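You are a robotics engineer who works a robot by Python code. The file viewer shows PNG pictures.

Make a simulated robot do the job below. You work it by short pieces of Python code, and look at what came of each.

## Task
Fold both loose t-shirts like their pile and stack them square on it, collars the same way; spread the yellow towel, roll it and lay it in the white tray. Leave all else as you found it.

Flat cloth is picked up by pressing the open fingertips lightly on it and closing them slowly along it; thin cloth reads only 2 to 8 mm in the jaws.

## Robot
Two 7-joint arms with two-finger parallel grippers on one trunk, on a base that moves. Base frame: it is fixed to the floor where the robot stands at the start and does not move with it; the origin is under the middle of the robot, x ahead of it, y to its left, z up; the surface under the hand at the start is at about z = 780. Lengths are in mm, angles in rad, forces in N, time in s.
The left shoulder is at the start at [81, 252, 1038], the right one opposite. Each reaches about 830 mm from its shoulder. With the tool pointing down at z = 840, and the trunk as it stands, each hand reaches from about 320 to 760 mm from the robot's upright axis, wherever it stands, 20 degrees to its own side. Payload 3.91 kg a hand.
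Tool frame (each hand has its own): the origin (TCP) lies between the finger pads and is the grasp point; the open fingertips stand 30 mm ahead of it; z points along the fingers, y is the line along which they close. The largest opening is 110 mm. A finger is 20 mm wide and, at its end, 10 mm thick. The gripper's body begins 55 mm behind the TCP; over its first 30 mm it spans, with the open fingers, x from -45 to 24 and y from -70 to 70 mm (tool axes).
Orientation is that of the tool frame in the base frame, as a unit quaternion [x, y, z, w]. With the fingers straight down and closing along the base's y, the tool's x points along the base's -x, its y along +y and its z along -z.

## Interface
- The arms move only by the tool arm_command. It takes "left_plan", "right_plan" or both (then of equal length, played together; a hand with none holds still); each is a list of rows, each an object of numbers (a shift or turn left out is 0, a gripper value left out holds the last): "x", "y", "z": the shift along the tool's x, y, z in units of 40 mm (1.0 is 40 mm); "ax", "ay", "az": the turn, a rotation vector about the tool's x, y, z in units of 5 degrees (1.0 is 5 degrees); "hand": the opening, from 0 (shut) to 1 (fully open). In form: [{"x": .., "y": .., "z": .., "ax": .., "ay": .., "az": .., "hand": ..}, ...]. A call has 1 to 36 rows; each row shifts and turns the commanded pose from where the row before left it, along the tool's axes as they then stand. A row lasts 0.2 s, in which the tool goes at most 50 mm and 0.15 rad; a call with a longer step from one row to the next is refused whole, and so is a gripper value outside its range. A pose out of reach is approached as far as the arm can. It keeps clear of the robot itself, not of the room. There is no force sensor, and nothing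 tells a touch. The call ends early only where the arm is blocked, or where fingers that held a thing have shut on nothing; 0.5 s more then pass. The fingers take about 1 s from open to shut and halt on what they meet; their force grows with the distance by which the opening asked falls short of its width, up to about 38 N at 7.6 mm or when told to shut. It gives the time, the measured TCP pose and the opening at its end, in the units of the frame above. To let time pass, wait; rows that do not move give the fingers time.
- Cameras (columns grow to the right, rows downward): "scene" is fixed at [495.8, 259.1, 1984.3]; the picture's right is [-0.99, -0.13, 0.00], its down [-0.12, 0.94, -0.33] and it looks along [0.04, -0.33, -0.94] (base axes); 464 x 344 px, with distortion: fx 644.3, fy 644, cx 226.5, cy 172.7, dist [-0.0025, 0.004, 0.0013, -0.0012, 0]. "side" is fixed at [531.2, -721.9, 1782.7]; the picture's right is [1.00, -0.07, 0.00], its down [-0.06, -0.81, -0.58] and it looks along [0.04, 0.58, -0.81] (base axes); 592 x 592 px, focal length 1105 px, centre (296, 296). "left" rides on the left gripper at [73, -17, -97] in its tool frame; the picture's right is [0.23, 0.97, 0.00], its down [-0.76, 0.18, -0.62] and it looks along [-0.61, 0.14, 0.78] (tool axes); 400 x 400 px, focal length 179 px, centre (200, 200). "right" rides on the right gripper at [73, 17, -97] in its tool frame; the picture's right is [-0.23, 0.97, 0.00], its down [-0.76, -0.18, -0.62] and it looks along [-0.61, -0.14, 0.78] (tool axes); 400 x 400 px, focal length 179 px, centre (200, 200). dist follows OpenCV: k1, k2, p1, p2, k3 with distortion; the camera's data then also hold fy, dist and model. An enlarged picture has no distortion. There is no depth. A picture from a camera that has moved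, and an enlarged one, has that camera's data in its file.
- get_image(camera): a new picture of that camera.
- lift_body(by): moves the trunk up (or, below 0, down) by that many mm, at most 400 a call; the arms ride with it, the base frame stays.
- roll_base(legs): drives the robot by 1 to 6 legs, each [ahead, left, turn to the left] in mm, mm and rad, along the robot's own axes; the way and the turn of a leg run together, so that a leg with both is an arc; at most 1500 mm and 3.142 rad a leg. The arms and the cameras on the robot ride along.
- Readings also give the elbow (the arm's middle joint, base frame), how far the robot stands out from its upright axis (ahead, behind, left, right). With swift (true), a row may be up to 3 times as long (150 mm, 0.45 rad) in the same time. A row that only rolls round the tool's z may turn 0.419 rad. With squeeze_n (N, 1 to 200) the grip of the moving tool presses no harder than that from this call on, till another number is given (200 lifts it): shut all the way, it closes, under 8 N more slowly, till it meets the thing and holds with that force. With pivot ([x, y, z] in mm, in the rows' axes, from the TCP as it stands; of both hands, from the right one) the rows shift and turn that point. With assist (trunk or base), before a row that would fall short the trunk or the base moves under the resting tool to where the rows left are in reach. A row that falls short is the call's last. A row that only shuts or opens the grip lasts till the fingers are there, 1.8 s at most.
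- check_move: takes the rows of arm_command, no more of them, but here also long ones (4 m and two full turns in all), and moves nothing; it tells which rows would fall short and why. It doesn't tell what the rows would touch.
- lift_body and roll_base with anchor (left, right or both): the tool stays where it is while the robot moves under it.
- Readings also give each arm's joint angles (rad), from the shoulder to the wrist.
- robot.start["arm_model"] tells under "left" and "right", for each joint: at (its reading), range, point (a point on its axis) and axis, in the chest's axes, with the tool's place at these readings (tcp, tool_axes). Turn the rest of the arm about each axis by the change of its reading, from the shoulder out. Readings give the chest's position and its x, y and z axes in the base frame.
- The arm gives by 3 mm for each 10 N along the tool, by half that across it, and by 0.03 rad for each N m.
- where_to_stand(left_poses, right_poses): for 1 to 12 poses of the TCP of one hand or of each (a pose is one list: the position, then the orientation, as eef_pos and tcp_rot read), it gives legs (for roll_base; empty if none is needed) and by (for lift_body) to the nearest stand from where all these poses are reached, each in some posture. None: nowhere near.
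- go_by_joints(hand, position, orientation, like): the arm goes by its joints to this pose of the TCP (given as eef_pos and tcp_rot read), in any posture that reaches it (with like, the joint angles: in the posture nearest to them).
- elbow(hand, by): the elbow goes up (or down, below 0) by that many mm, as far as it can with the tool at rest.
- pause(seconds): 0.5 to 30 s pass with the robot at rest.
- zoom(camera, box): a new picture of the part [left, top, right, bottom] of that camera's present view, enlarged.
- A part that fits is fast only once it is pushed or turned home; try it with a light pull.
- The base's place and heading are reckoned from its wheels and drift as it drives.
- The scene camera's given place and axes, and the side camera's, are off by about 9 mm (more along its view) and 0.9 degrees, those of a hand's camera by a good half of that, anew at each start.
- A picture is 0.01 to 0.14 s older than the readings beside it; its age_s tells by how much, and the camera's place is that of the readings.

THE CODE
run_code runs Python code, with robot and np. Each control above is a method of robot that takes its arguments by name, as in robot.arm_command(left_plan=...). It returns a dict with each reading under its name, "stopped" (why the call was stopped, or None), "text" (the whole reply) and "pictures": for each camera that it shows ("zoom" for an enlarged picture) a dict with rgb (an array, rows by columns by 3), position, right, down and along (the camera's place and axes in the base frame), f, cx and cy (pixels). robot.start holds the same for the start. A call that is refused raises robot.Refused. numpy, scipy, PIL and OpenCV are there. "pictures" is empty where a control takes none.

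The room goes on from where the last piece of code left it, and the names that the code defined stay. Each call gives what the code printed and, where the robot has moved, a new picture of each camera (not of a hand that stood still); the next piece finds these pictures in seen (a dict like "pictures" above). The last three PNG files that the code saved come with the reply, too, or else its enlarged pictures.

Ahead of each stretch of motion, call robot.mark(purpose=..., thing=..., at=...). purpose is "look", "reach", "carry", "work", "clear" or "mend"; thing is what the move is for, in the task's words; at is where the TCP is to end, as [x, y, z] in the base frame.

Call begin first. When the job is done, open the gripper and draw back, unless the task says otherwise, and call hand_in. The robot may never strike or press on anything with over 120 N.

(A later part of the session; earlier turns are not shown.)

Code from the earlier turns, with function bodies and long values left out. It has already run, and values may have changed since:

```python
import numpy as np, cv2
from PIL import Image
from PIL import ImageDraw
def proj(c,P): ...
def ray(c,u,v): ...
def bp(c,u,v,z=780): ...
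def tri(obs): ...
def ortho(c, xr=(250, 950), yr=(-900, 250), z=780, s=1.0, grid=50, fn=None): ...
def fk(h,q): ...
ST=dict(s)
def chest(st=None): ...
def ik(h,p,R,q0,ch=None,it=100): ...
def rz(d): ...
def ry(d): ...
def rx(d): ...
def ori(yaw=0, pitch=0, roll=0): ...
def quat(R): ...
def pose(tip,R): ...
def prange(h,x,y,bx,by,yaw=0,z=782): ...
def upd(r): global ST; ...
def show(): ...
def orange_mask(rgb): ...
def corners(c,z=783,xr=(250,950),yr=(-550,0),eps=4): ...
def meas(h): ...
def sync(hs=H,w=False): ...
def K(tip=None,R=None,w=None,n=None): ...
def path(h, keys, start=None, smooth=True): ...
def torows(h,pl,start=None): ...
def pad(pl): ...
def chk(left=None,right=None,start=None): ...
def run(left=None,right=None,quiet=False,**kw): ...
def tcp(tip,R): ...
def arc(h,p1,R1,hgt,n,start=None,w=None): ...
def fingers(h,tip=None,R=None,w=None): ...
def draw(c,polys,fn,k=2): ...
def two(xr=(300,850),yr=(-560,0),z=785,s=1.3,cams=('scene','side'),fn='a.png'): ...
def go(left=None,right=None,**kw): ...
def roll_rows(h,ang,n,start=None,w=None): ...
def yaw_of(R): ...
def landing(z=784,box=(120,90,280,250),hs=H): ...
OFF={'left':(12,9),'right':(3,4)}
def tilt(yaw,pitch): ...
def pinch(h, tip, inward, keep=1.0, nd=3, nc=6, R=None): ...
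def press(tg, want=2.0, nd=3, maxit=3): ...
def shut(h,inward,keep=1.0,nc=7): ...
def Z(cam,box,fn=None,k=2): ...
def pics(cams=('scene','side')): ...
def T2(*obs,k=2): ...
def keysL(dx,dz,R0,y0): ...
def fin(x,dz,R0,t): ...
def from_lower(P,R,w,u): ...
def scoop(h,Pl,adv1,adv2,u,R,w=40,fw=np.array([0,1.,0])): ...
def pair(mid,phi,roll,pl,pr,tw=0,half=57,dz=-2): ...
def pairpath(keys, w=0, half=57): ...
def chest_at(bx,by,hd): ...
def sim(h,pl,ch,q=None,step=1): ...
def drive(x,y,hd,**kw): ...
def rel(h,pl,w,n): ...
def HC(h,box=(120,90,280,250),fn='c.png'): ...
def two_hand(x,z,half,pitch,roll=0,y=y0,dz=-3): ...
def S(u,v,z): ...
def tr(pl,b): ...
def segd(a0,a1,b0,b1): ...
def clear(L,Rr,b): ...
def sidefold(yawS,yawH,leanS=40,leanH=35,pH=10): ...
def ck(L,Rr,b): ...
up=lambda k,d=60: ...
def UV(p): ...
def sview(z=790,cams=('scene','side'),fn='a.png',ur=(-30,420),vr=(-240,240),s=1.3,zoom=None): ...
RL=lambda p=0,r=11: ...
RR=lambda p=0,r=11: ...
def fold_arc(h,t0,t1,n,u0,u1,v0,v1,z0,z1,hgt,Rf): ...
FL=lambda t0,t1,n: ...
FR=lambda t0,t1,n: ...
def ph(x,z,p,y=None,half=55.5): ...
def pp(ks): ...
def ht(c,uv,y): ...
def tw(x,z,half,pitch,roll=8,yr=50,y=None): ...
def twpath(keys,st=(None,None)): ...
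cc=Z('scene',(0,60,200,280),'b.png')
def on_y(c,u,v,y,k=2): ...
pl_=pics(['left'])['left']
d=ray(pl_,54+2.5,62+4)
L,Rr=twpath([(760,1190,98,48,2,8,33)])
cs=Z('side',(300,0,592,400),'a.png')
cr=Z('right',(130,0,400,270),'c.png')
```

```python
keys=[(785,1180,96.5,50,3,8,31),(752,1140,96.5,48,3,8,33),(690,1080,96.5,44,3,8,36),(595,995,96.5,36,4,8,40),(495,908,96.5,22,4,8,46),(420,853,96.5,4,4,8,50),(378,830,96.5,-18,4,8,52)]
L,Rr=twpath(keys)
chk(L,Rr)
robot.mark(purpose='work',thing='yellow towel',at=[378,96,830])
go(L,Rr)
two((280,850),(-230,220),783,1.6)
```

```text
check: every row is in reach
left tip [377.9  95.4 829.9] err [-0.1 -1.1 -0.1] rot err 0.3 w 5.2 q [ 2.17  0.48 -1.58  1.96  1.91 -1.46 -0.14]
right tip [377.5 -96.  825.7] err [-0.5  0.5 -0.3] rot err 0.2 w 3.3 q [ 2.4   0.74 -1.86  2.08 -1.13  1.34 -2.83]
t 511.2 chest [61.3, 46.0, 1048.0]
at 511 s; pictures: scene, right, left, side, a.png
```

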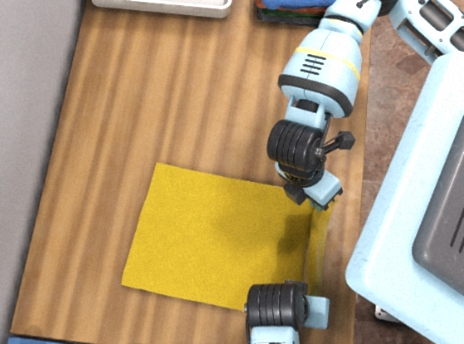

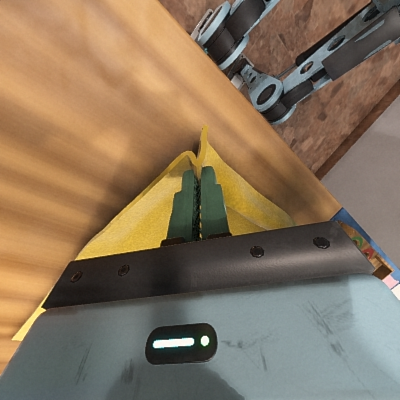

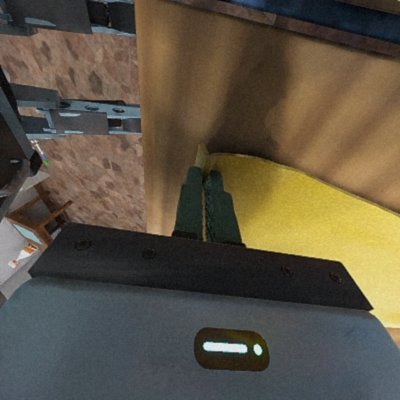

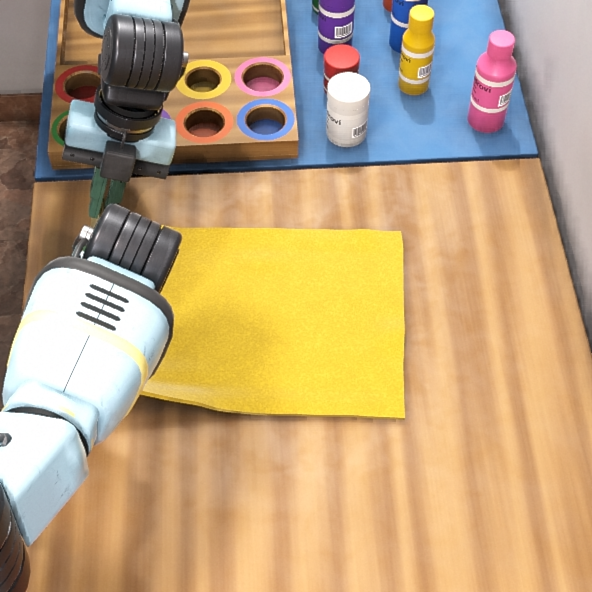

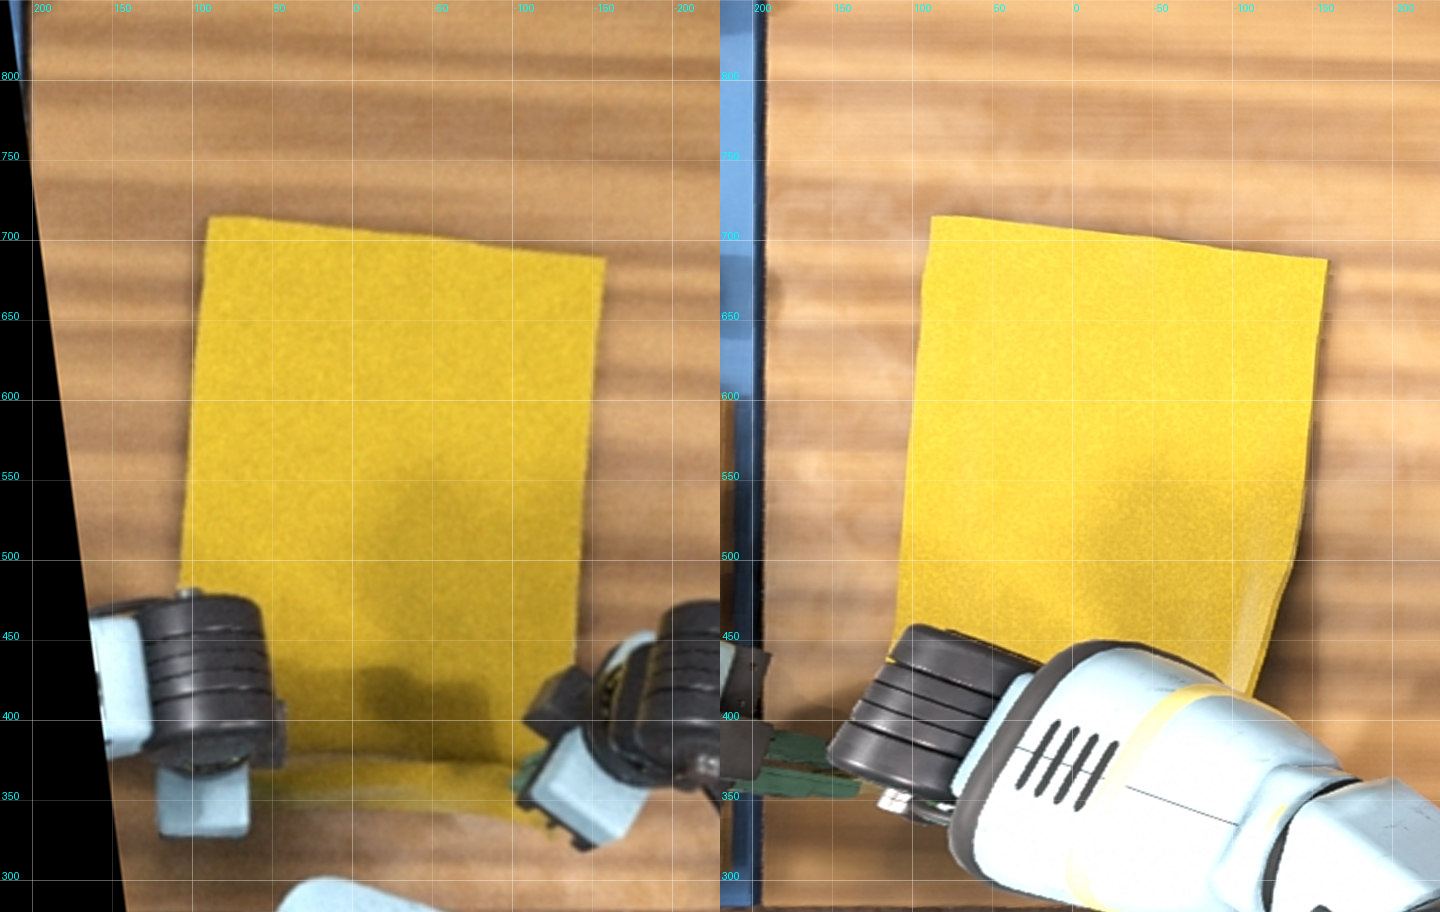

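```python
robot.mark(purpose='work',thing='yellow towel',at=[366,96,785])
RLq=rx(-5)@tilt(-90,0); RRq=rx(3)@tilt(50,0)
l1,r1=tw(369,798,96,-18,7,52)
L=path('left',[K(l1[0],l1[1],n=3),K([366,96,784.5],RLq,n=3)])
Rr=path('right',[K(r1[0],r1[1],n=3),K([367,-96,780],RRq,n=3)])
go(L,Rr)
cl=HC('left',(100,70,300,270),'a.png'); cr=HC('right',(100,70,300,270),'b.png')
```

```text
left tip [366.   95.4 786.6] err [ 0.  -0.6  2.1] rot err 0.4 w 5.2 q [ 2.19  0.46 -1.71  2.2   1.5  -1.36  0.18]
right tip [366.1 -95.  785.1] err [-0.9  1.   5.1] rot err 0.6 w 3.7 q [ 2.42  0.71 -1.98  2.34 -1.59  1.21 -2.42]
t 513.0 chest [60.5, 46.1, 1048.5]
at 513 s; pictures: scene, right, left, side, a.png, b.png
```

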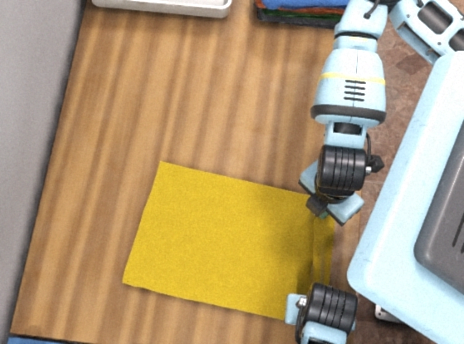

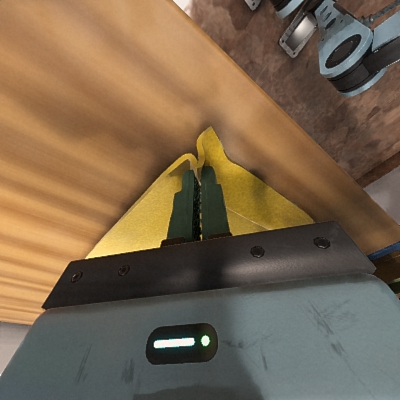

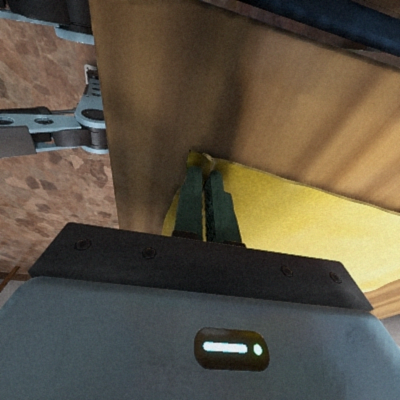

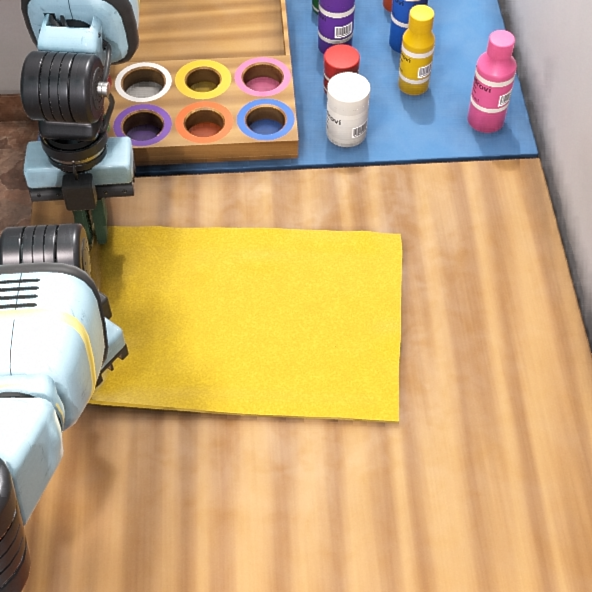

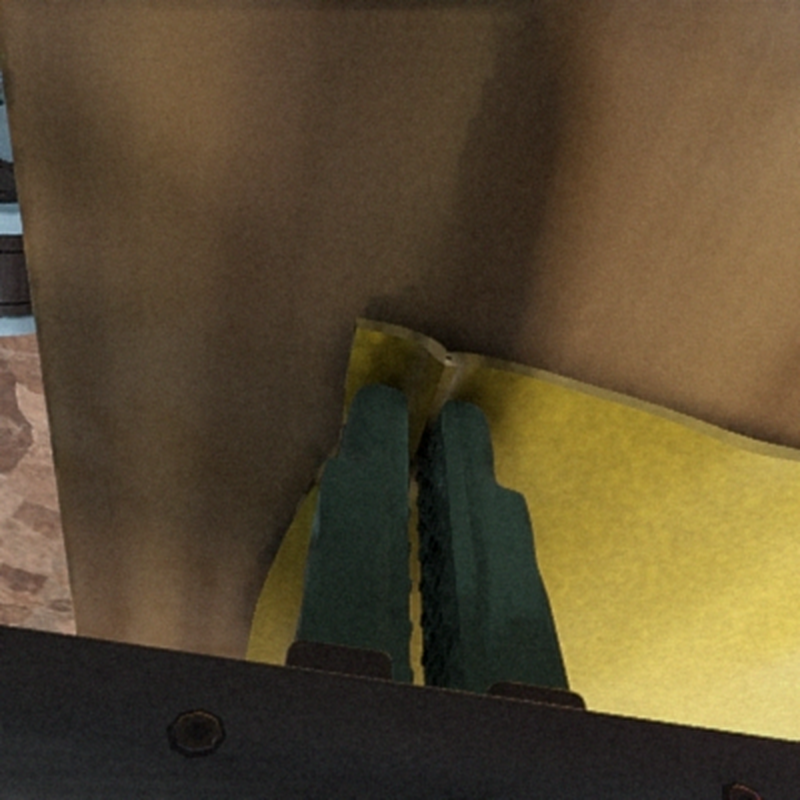

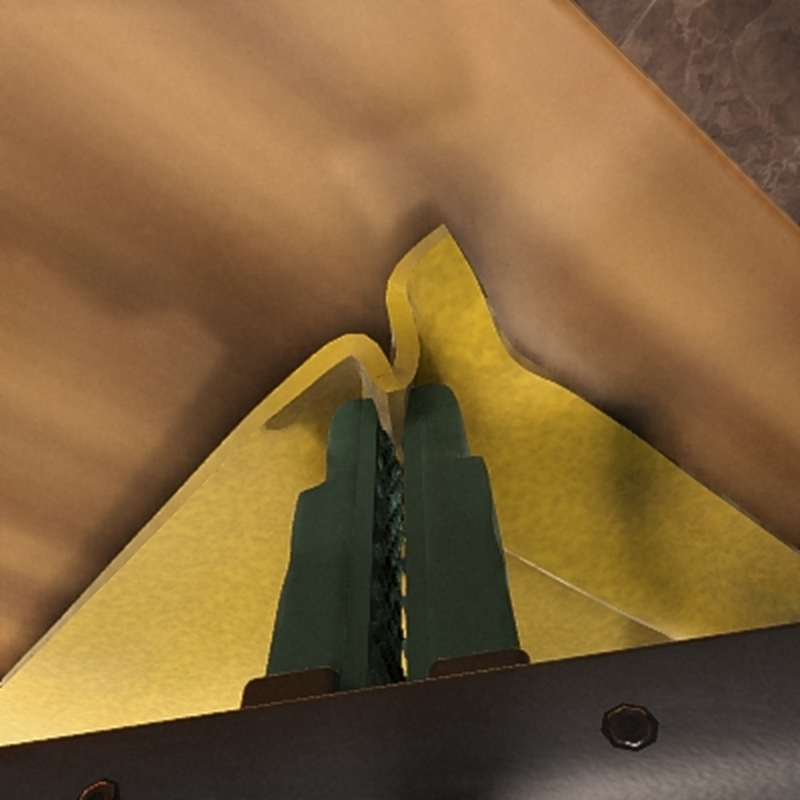

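```python
L=path('left',[K([366,96,785.5],w=5,n=1),K([366-17,96,785.5],w=40,n=6),K(n=1)],smooth=False)
Rr=path('right',[K([367,-96,784],w=4,n=1),K([367-13,-96+1,783.5],w=30,n=6),K(n=1)],smooth=False)
go(L,Rr)
cl=HC('left',(100,70,300,270),'a.png'); cr=HC('right',(100,70,300,270),'b.png')
```

```text
left tip [350.1  95.2 785.7] err [ 1.1 -0.8  0.2] rot err 0.4 w 40.0 q [ 2.2   0.45 -1.73  2.25  1.49 -1.35  0.23]
right tip [353.4 -94.8 782.8] err [-0.6  0.2 -0.7] rot err 0.4 w 30.3 q [ 2.42  0.71 -1.98  2.38 -1.62  1.21 -2.36]
t 514.6 chest [61.3, 45.8, 1049.4]
at 515 s; pictures: scene, right, left, side, a.png, b.png
```

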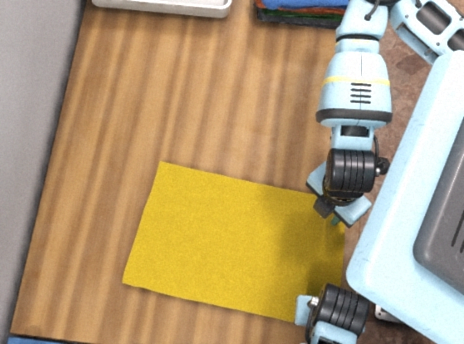

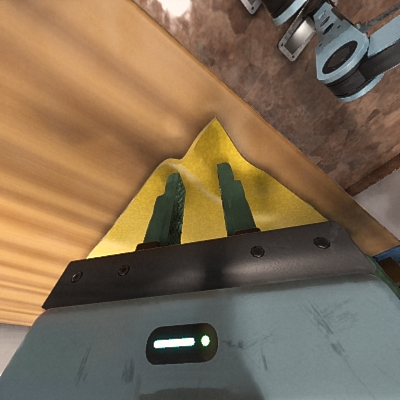

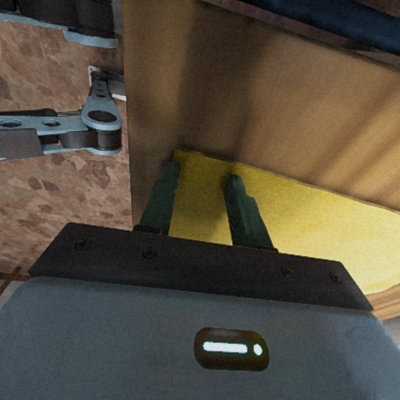

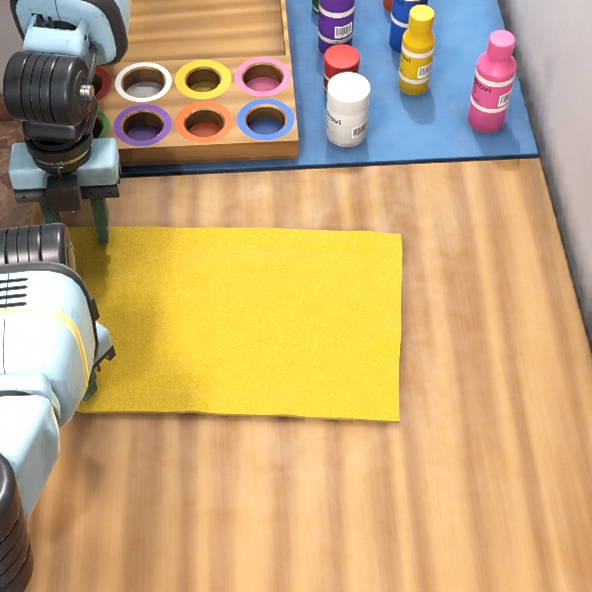

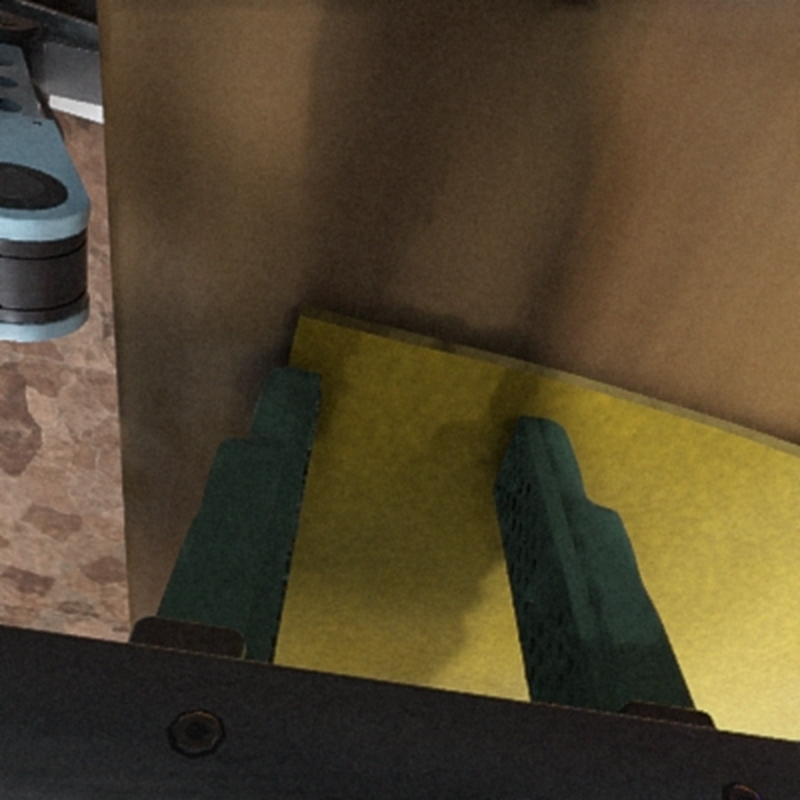

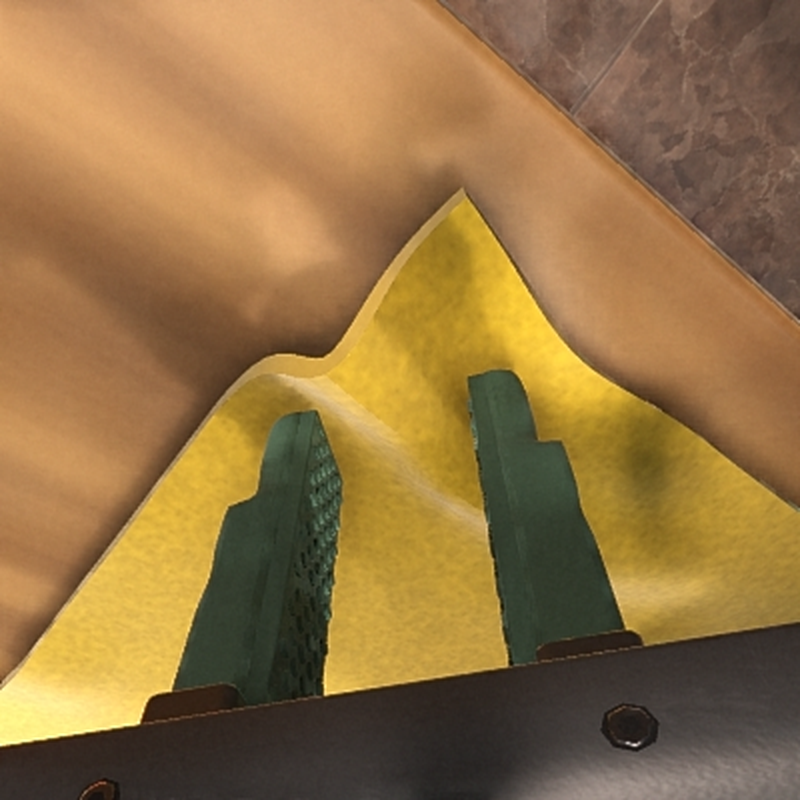

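```python
robot.mark(purpose='clear',thing='yellow towel',at=[470,120,870])
bx,by,bh=ST['robot x, y, heading']
L=path('left',[K([352,98,815],n=2),K([420,125,860],rx(-8)@tilt(-90,0),34,n=8),K([bx+470,by+80,860],rx(-8)@tilt(-90,0),34,n=9)])
Rr=path('right',[K([354,-97,813],n=2),K([420,-85,860],rx(6)@tilt(-16,0),34,n=8),K([bx+470,by-80,857],rx(8)@tilt(-90,0),34,n=9)])
go(L,Rr)
robot.mark(purpose='reach',thing='yellow towel',at=[342,75,860])
drive(-134,40,-5.5)
two((270,780),(-230,200),783,1.8)
```

```text
left tip [468.6 124.2 860.7] err [ 0.7 -0.6  0.7] rot err 0.3 w 34.0 q [ 2.27  0.56 -1.59  1.91  1.71 -1.44 -0.21]
right tip [467.6 -36.1 856.4] err [-0.3 -0.9 -0.6] rot err 0.6 w 32.9 q [ 2.6   0.51 -1.99  1.93 -1.23  1.14 -0.28]
t 518.9 chest [61.3, 45.8, 1049.3]
left tip [347.8  75.6 859.7] z [-0.01 -0.14 -0.99] y [ 1.   -0.08  0.  ] w 34.0 q [ 2.27  0.56 -1.59  1.91  1.7  -1.44 -0.21]
right tip [331.9 -84.  856.3] z [ 0.01  0.14 -0.99] y [ 1.  -0.1  0. ] w 32.9 q [ 2.6   0.51 -1.99  1.93 -1.23  1.14 -0.28]
t 520.6 base [-131.9, 43.7, -0.088] chest [-65.1, 34.6, 1049.4] stopped None
at 521 s; pictures: scene, right, left, side, a.png
```

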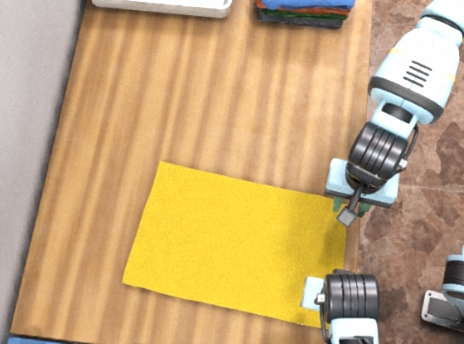

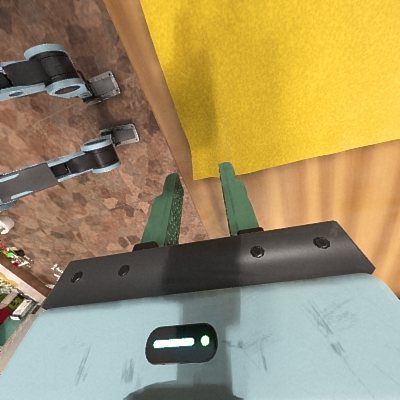

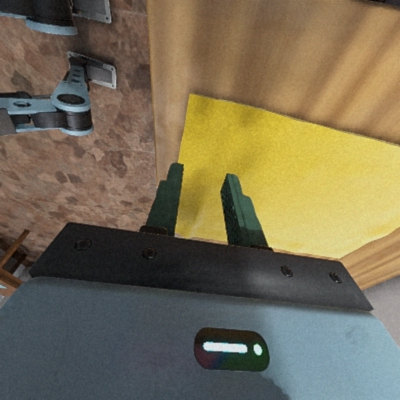

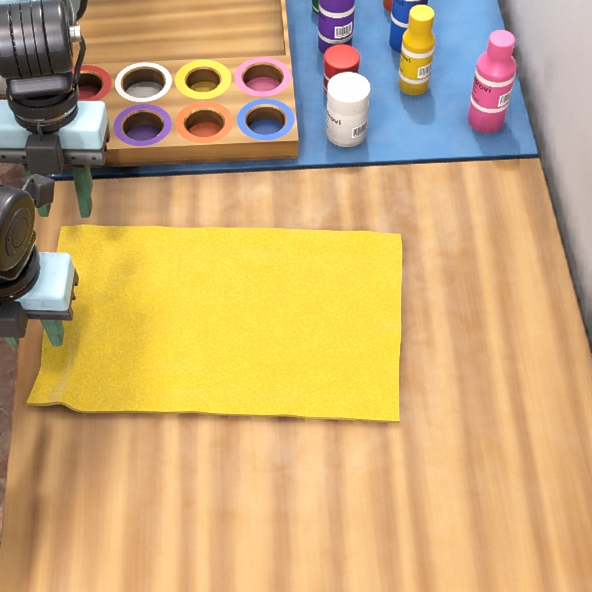

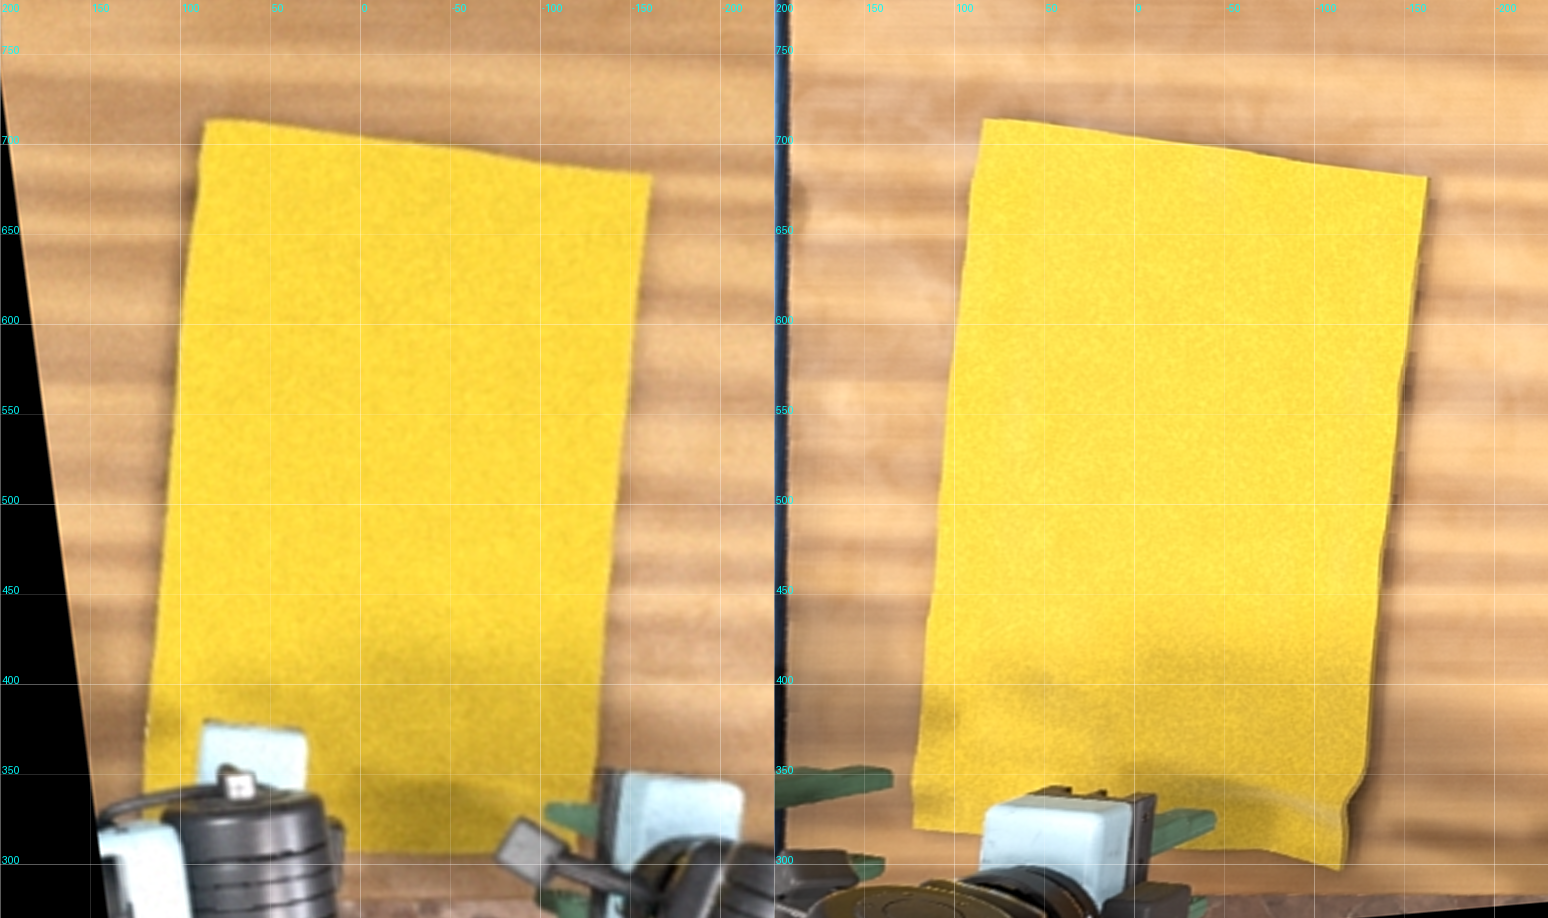

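```python
OT=np.array([308.,0.,0]); FT=-6.0
def TP(s,t,z): return OT+rz(FT)@np.array([s,t,0.])+[0,0,z]
def TS(p): q=rz(-FT)@(np.array(p,float)-OT); return np.round(q,1)
def TR(h,pitch,lean=9): return rz(FT)@ry(-pitch)@rx(-lean if h=='left' else lean)@ori(-90,0)
def tview(c,sr=(-40,160),tr_=(-160,160),z=783,s=2.5,grid=20):
    xs=np.arange(sr[1],sr[0],-1/s); ys=np.arange(tr_[1],tr_[0],-1/s); X,Y=np.meshgrid(xs,ys,indexing='ij')
    P=np.stack([X,Y,np.zeros_like(X)],-1)@rz(FT).T+OT+[0,0,z]
    uv,zz=proj(c,P); uv=uv-0.5; uv[zz<=0]=-1e4
    I=Image.fromarray(cv2.remap(c['rgb'],uv[...,0].astype('f4'),uv[...,1].astype('f4'),cv2.INTER_CUBIC)); d=ImageDraw.Draw(I,'RGBA')
    for x in range(int(np.ceil(sr[0]/grid))*grid,int(sr[1])+1,grid):
        r=(sr[1]-x)*s; d.line([(0,r),(I.width,r)],fill=(0,0,255,70)); d.text((2,r-10),str(x),fill=(0,255,255,255))
    for y in range(int(np.ceil(tr_[0]/grid))*grid,int(tr_[1])+1,grid):
        q=(tr_[1]-y)*s; d.line([(q,0),(q,I.height)],fill=(0,0,255,70)); d.text((q+2,2),str(y),fill=(0,255,255,255))
    return I
def hcam(h):
    c=dict(pics([h])[h]); c['cx']+=OFF[h][0]*0.4; c['cy']+=OFF[h][1]*0.4; return c
def tv4(sr=(-40,160),z=783,fn='a.png',s=2.5):
    ims=[tview(c,sr,z=z,s=s) for c in (hcam('left'),hcam('right'),pics(['scene'])['scene'],pics(['side'])['side'])]
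    w,hh=ims[0].size; W=Image.new('RGB',(2*w,2*hh))
    for i,im in enumerate(ims): W.paste(im,((i%2)*w,(i//2)*hh))
    W.save(fn)
c=Z('left',(120,90,280,250)); print(c['rgb'].shape,c['f'])
tv4()
print(TS(meas('left')[0]),TS(meas('right')[0]))
```

```text
(400, 400, 3) 447.2
[ 31.6  79.3 859.7] [ 32.6 -81.1 856.3]
at 521 s; pictures: a.png
```

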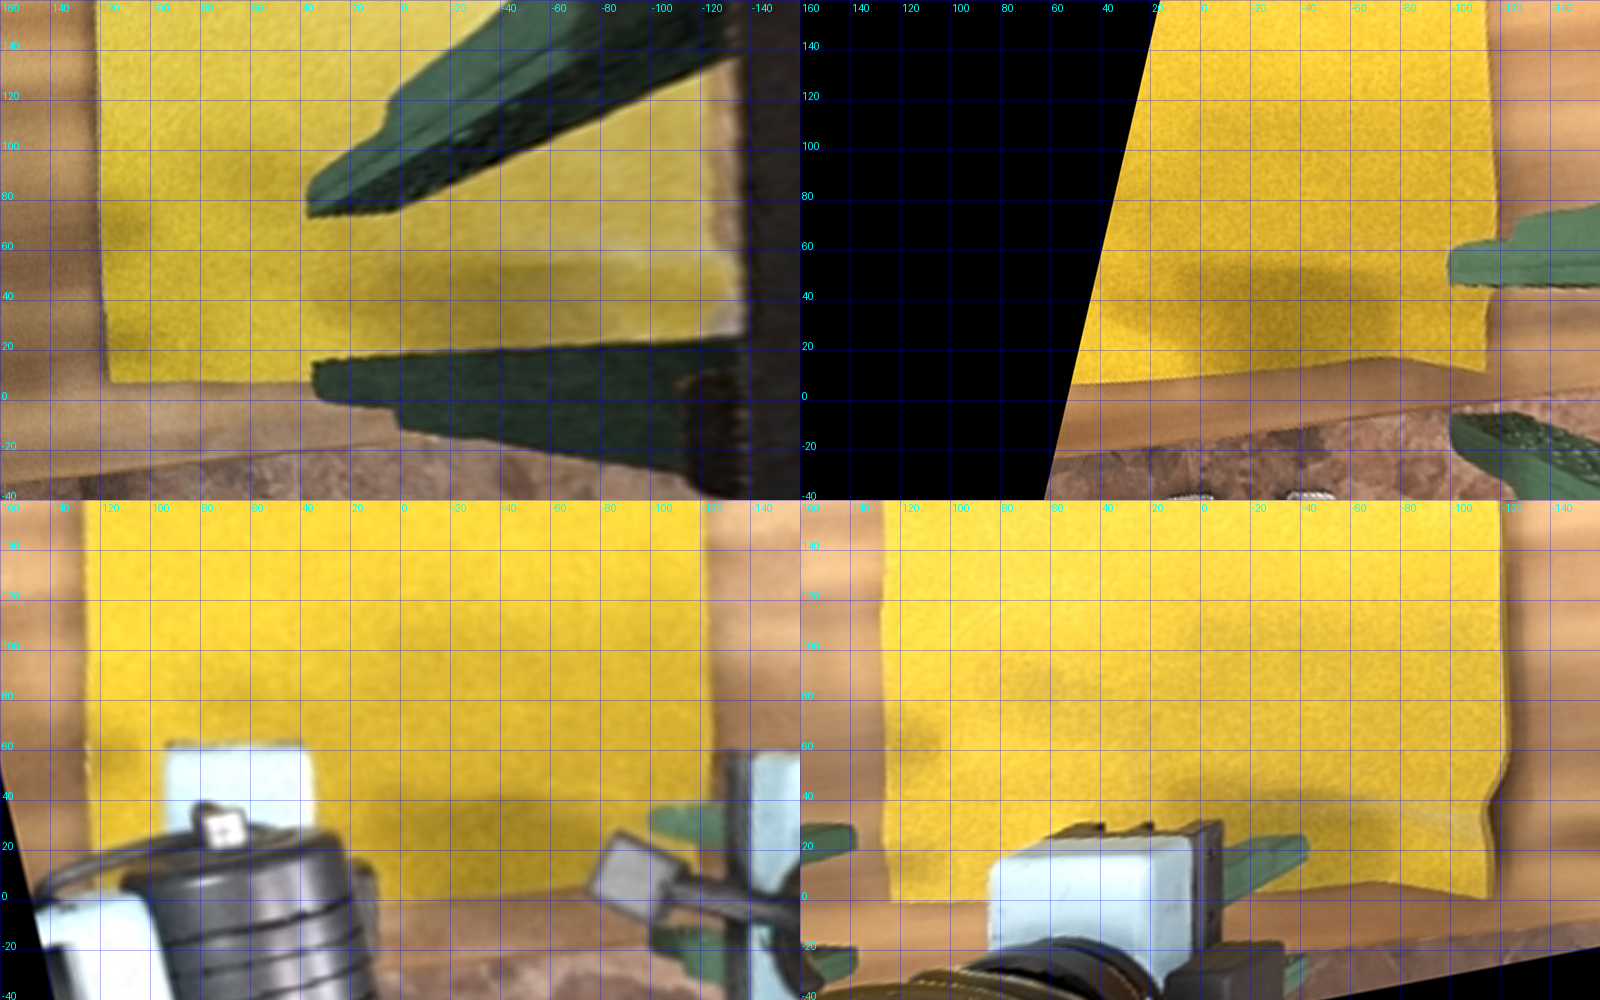

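```python
TT={'left':77,'right':-77}; DZ={'left':0,'right':-3.5}
def TK(h,s,z,pitch,w=None,n=None,lean=7,t=None): return K(TP(s,TT[h] if t is None else t,z+DZ[h]),TR(h,pitch,lean),w,n)
robot.mark(purpose='reach',thing='yellow towel',at=[float(v) for v in TP(30,77,784)])
L=path('left',[TK('left',31,800,0,33,n=4)]); Rr=path('right',[TK('right',37,800,0,29,n=4)])
go(L,Rr,quiet=True)
press({'left':TP(31,77,783.5),'right':TP(37,-77,780)},want=2,nd=2)
cl=HC('left',(100,70,300,270),'a.png'); cr=HC('right',(100,70,300,270),'b.png')
```

```text
held back {'left': np.float64(1.6), 'right': np.float64(0.5)} {'left': np.float64(785.1), 'right': np.float64(780.5)}
held back {'left': np.float64(1.6), 'right': np.float64(2.1)} {'left': np.float64(785.1), 'right': np.float64(779.6)}
at 524 s; pictures: scene, right, left, side, a.png, b.png
```

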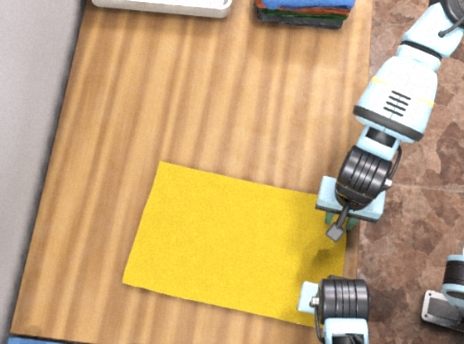

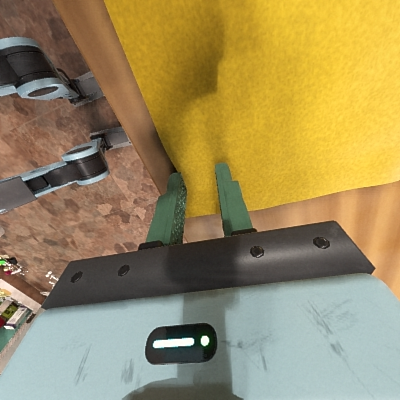

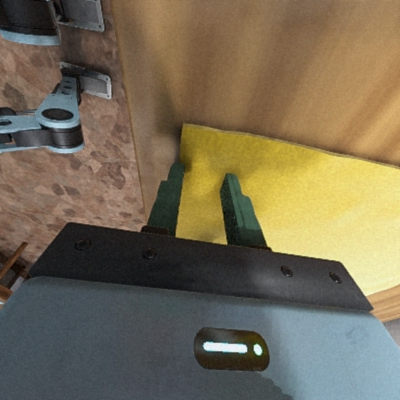

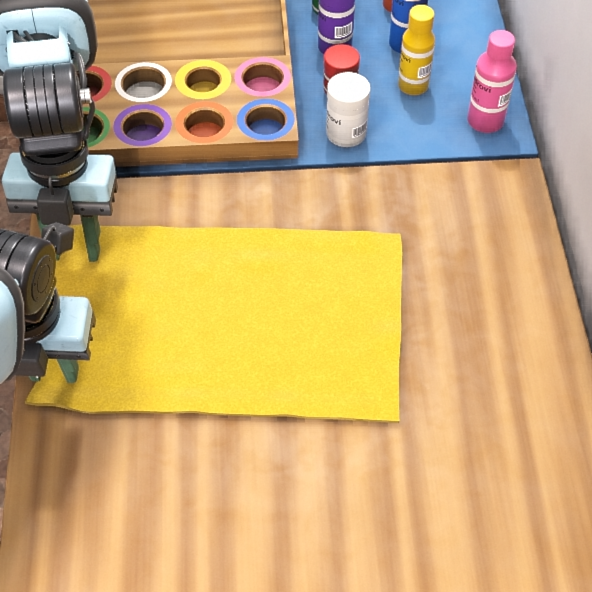

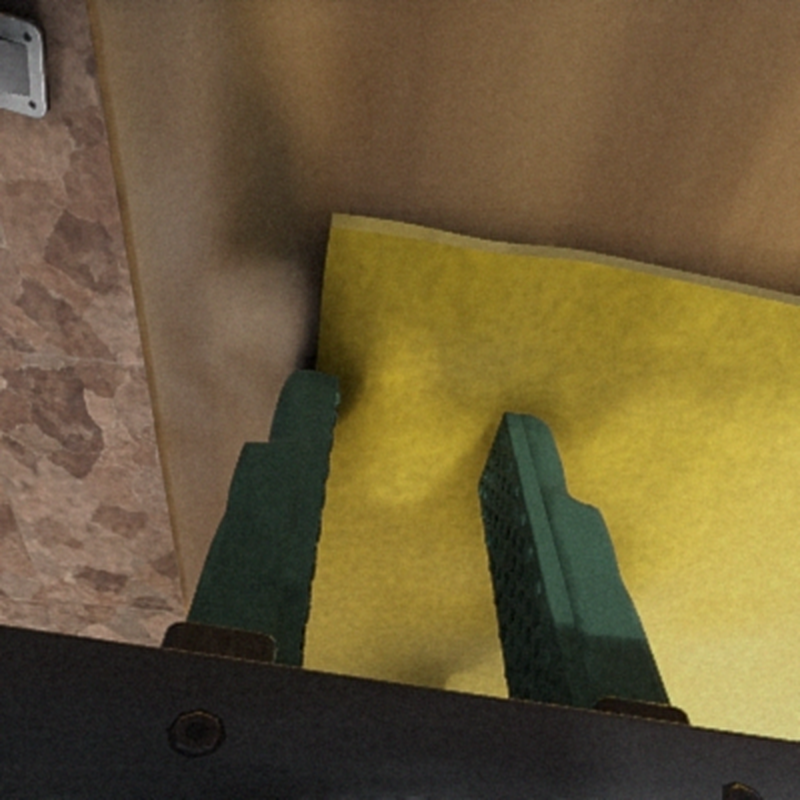

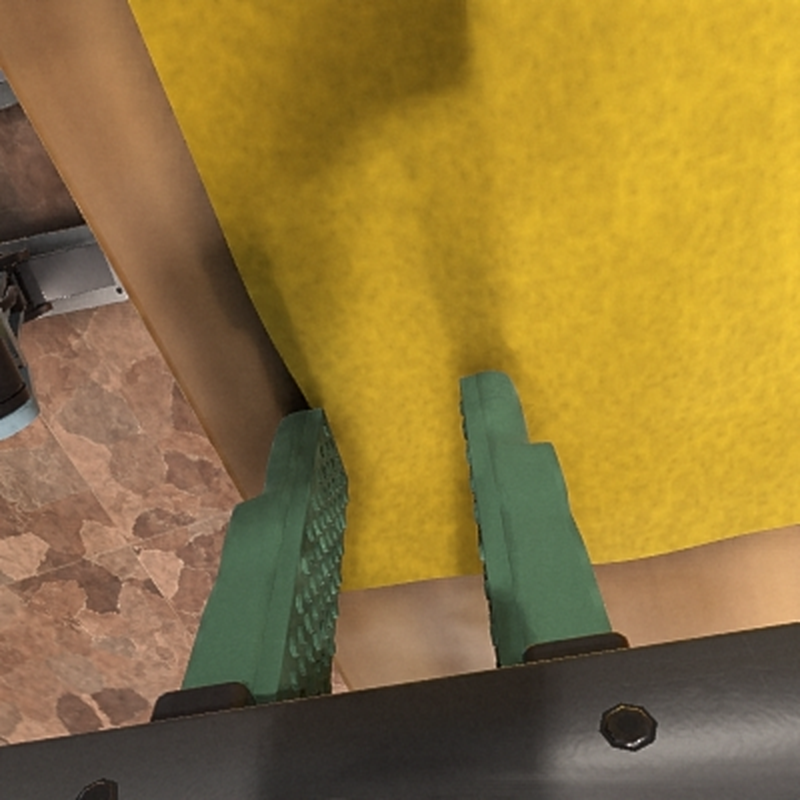

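```python
FW=(rz(FT)@[1,0,0])
run(shut('left',FW[:2],keep=0.8,nc=6),shut('right',FW[:2],keep=0.8,nc=6))
cl=HC('left',(100,70,300,270),'a.png'); cr=HC('right',(100,70,300,270),'b.png')
print(TS(meas('left')[0]),TS(meas('right')[0]))
```

```text
left tip [356.7  72.3 785.3] err [-1.7  0.2  1.8] rot err 0.4 w 3.7 q [ 2.16  0.52 -1.68  1.87  1.57 -1.35 -0.25]
right tip [345.3 -81.5 779.4] err [-1.4  0.   1.9] rot err 0.0 w 4.1 q [ 2.47  0.44 -2.08  1.86 -1.35  1.03 -0.26]
t 525.3 chest [-66.3, 34.8, 1049.0]
[ 40.9  77.  785.3] [ 45.6 -77.1 779.4]
at 525 s; pictures: scene, right, left, side, a.png, b.png
```

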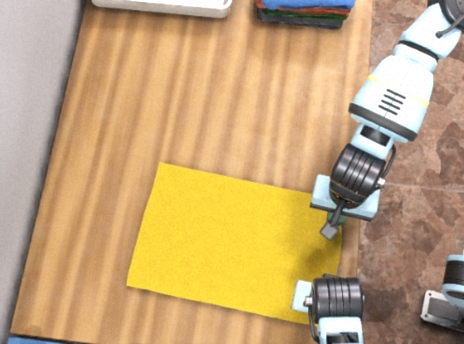

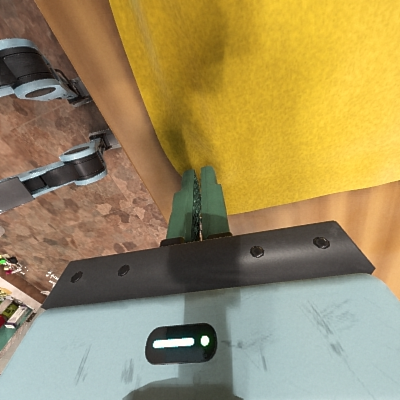

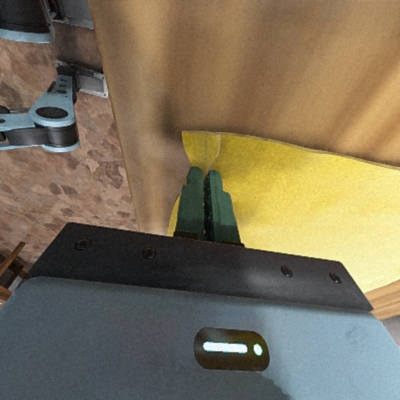

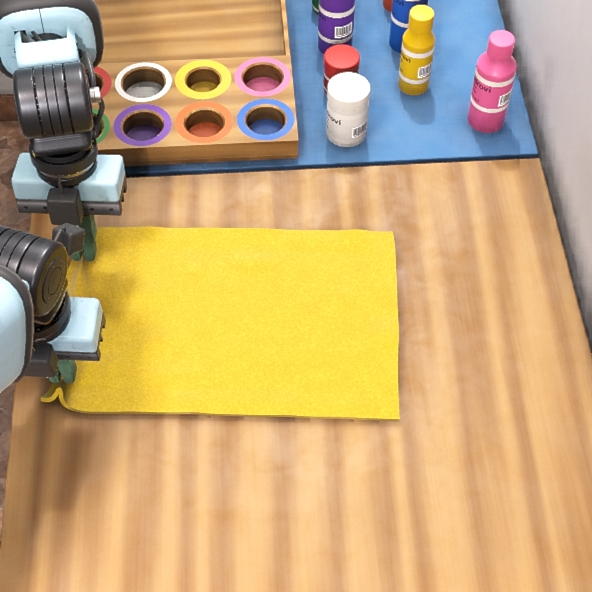

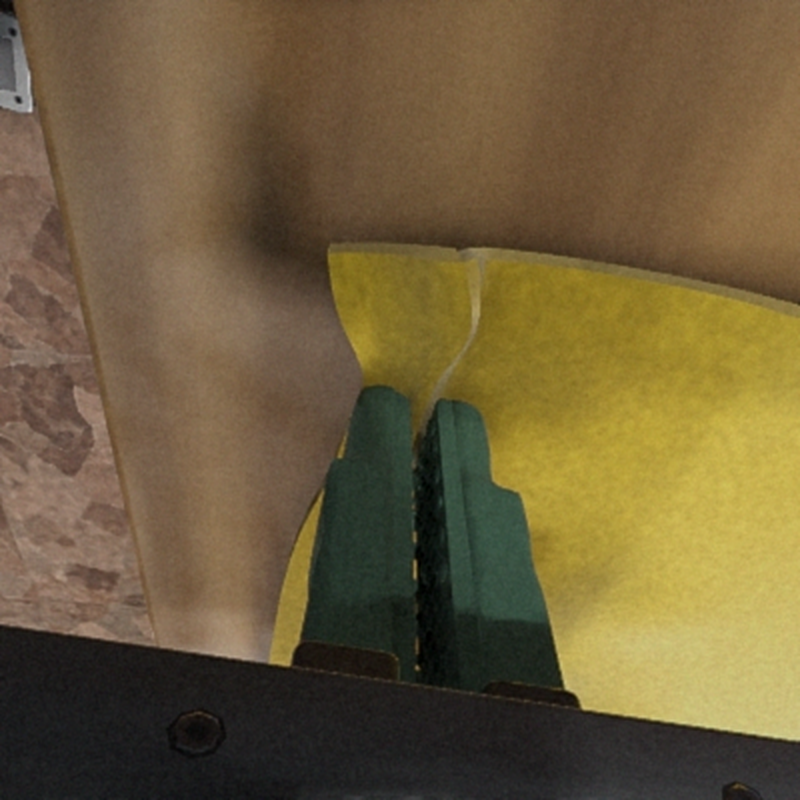

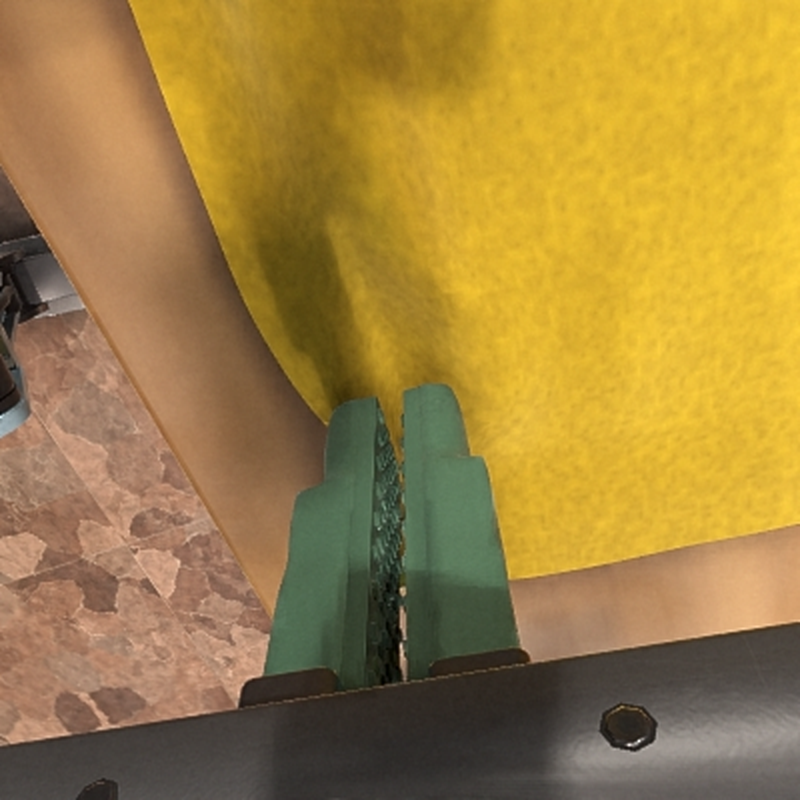

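```python
def both(keys,smooth=True,off=None):
    off=off or {'left':0,'right':0}
    return [path(h,[TK(h,s+off[h],z,p,w,n) for (s,z,p,w,n) in keys],smooth=smooth) for h in ('left','right')]
L,Rr=both([(48,803,-8,0,2),(68,820,-20,0,2),(84,813,-30,0,2),(82,799,-34,0,2)],off={'left':0,'right':3})
chk(L,Rr)
robot.mark(purpose='work',thing='yellow towel',at=[float(v) for v in TP(82,77,799)])
go(L,Rr)
cl=HC('left',(100,70,300,270),'a.png'); cr=HC('right',(100,70,300,270),'b.png'); Z('side',(0,200,260,460),'c.png');
```

```text
check: every row is in reach
left tip [396.8  67.4 799.6] err [-0.8 -0.6  0.6] rot err 0.1 w 3.7 q [ 2.08  0.22 -1.62  1.02  2.06 -1.8  -0.72]
right tip [384.1 -85.1 796.6] err [-0.4  0.4  1.1] rot err 0.3 w 2.2 q [ 2.22  0.22 -1.93  1.05 -0.83  1.65 -0.78]
t 527.4 chest [-65.9, 34.7, 1048.9]
at 527 s; pictures: scene, right, left, side, a.png, b.png, c.png
```

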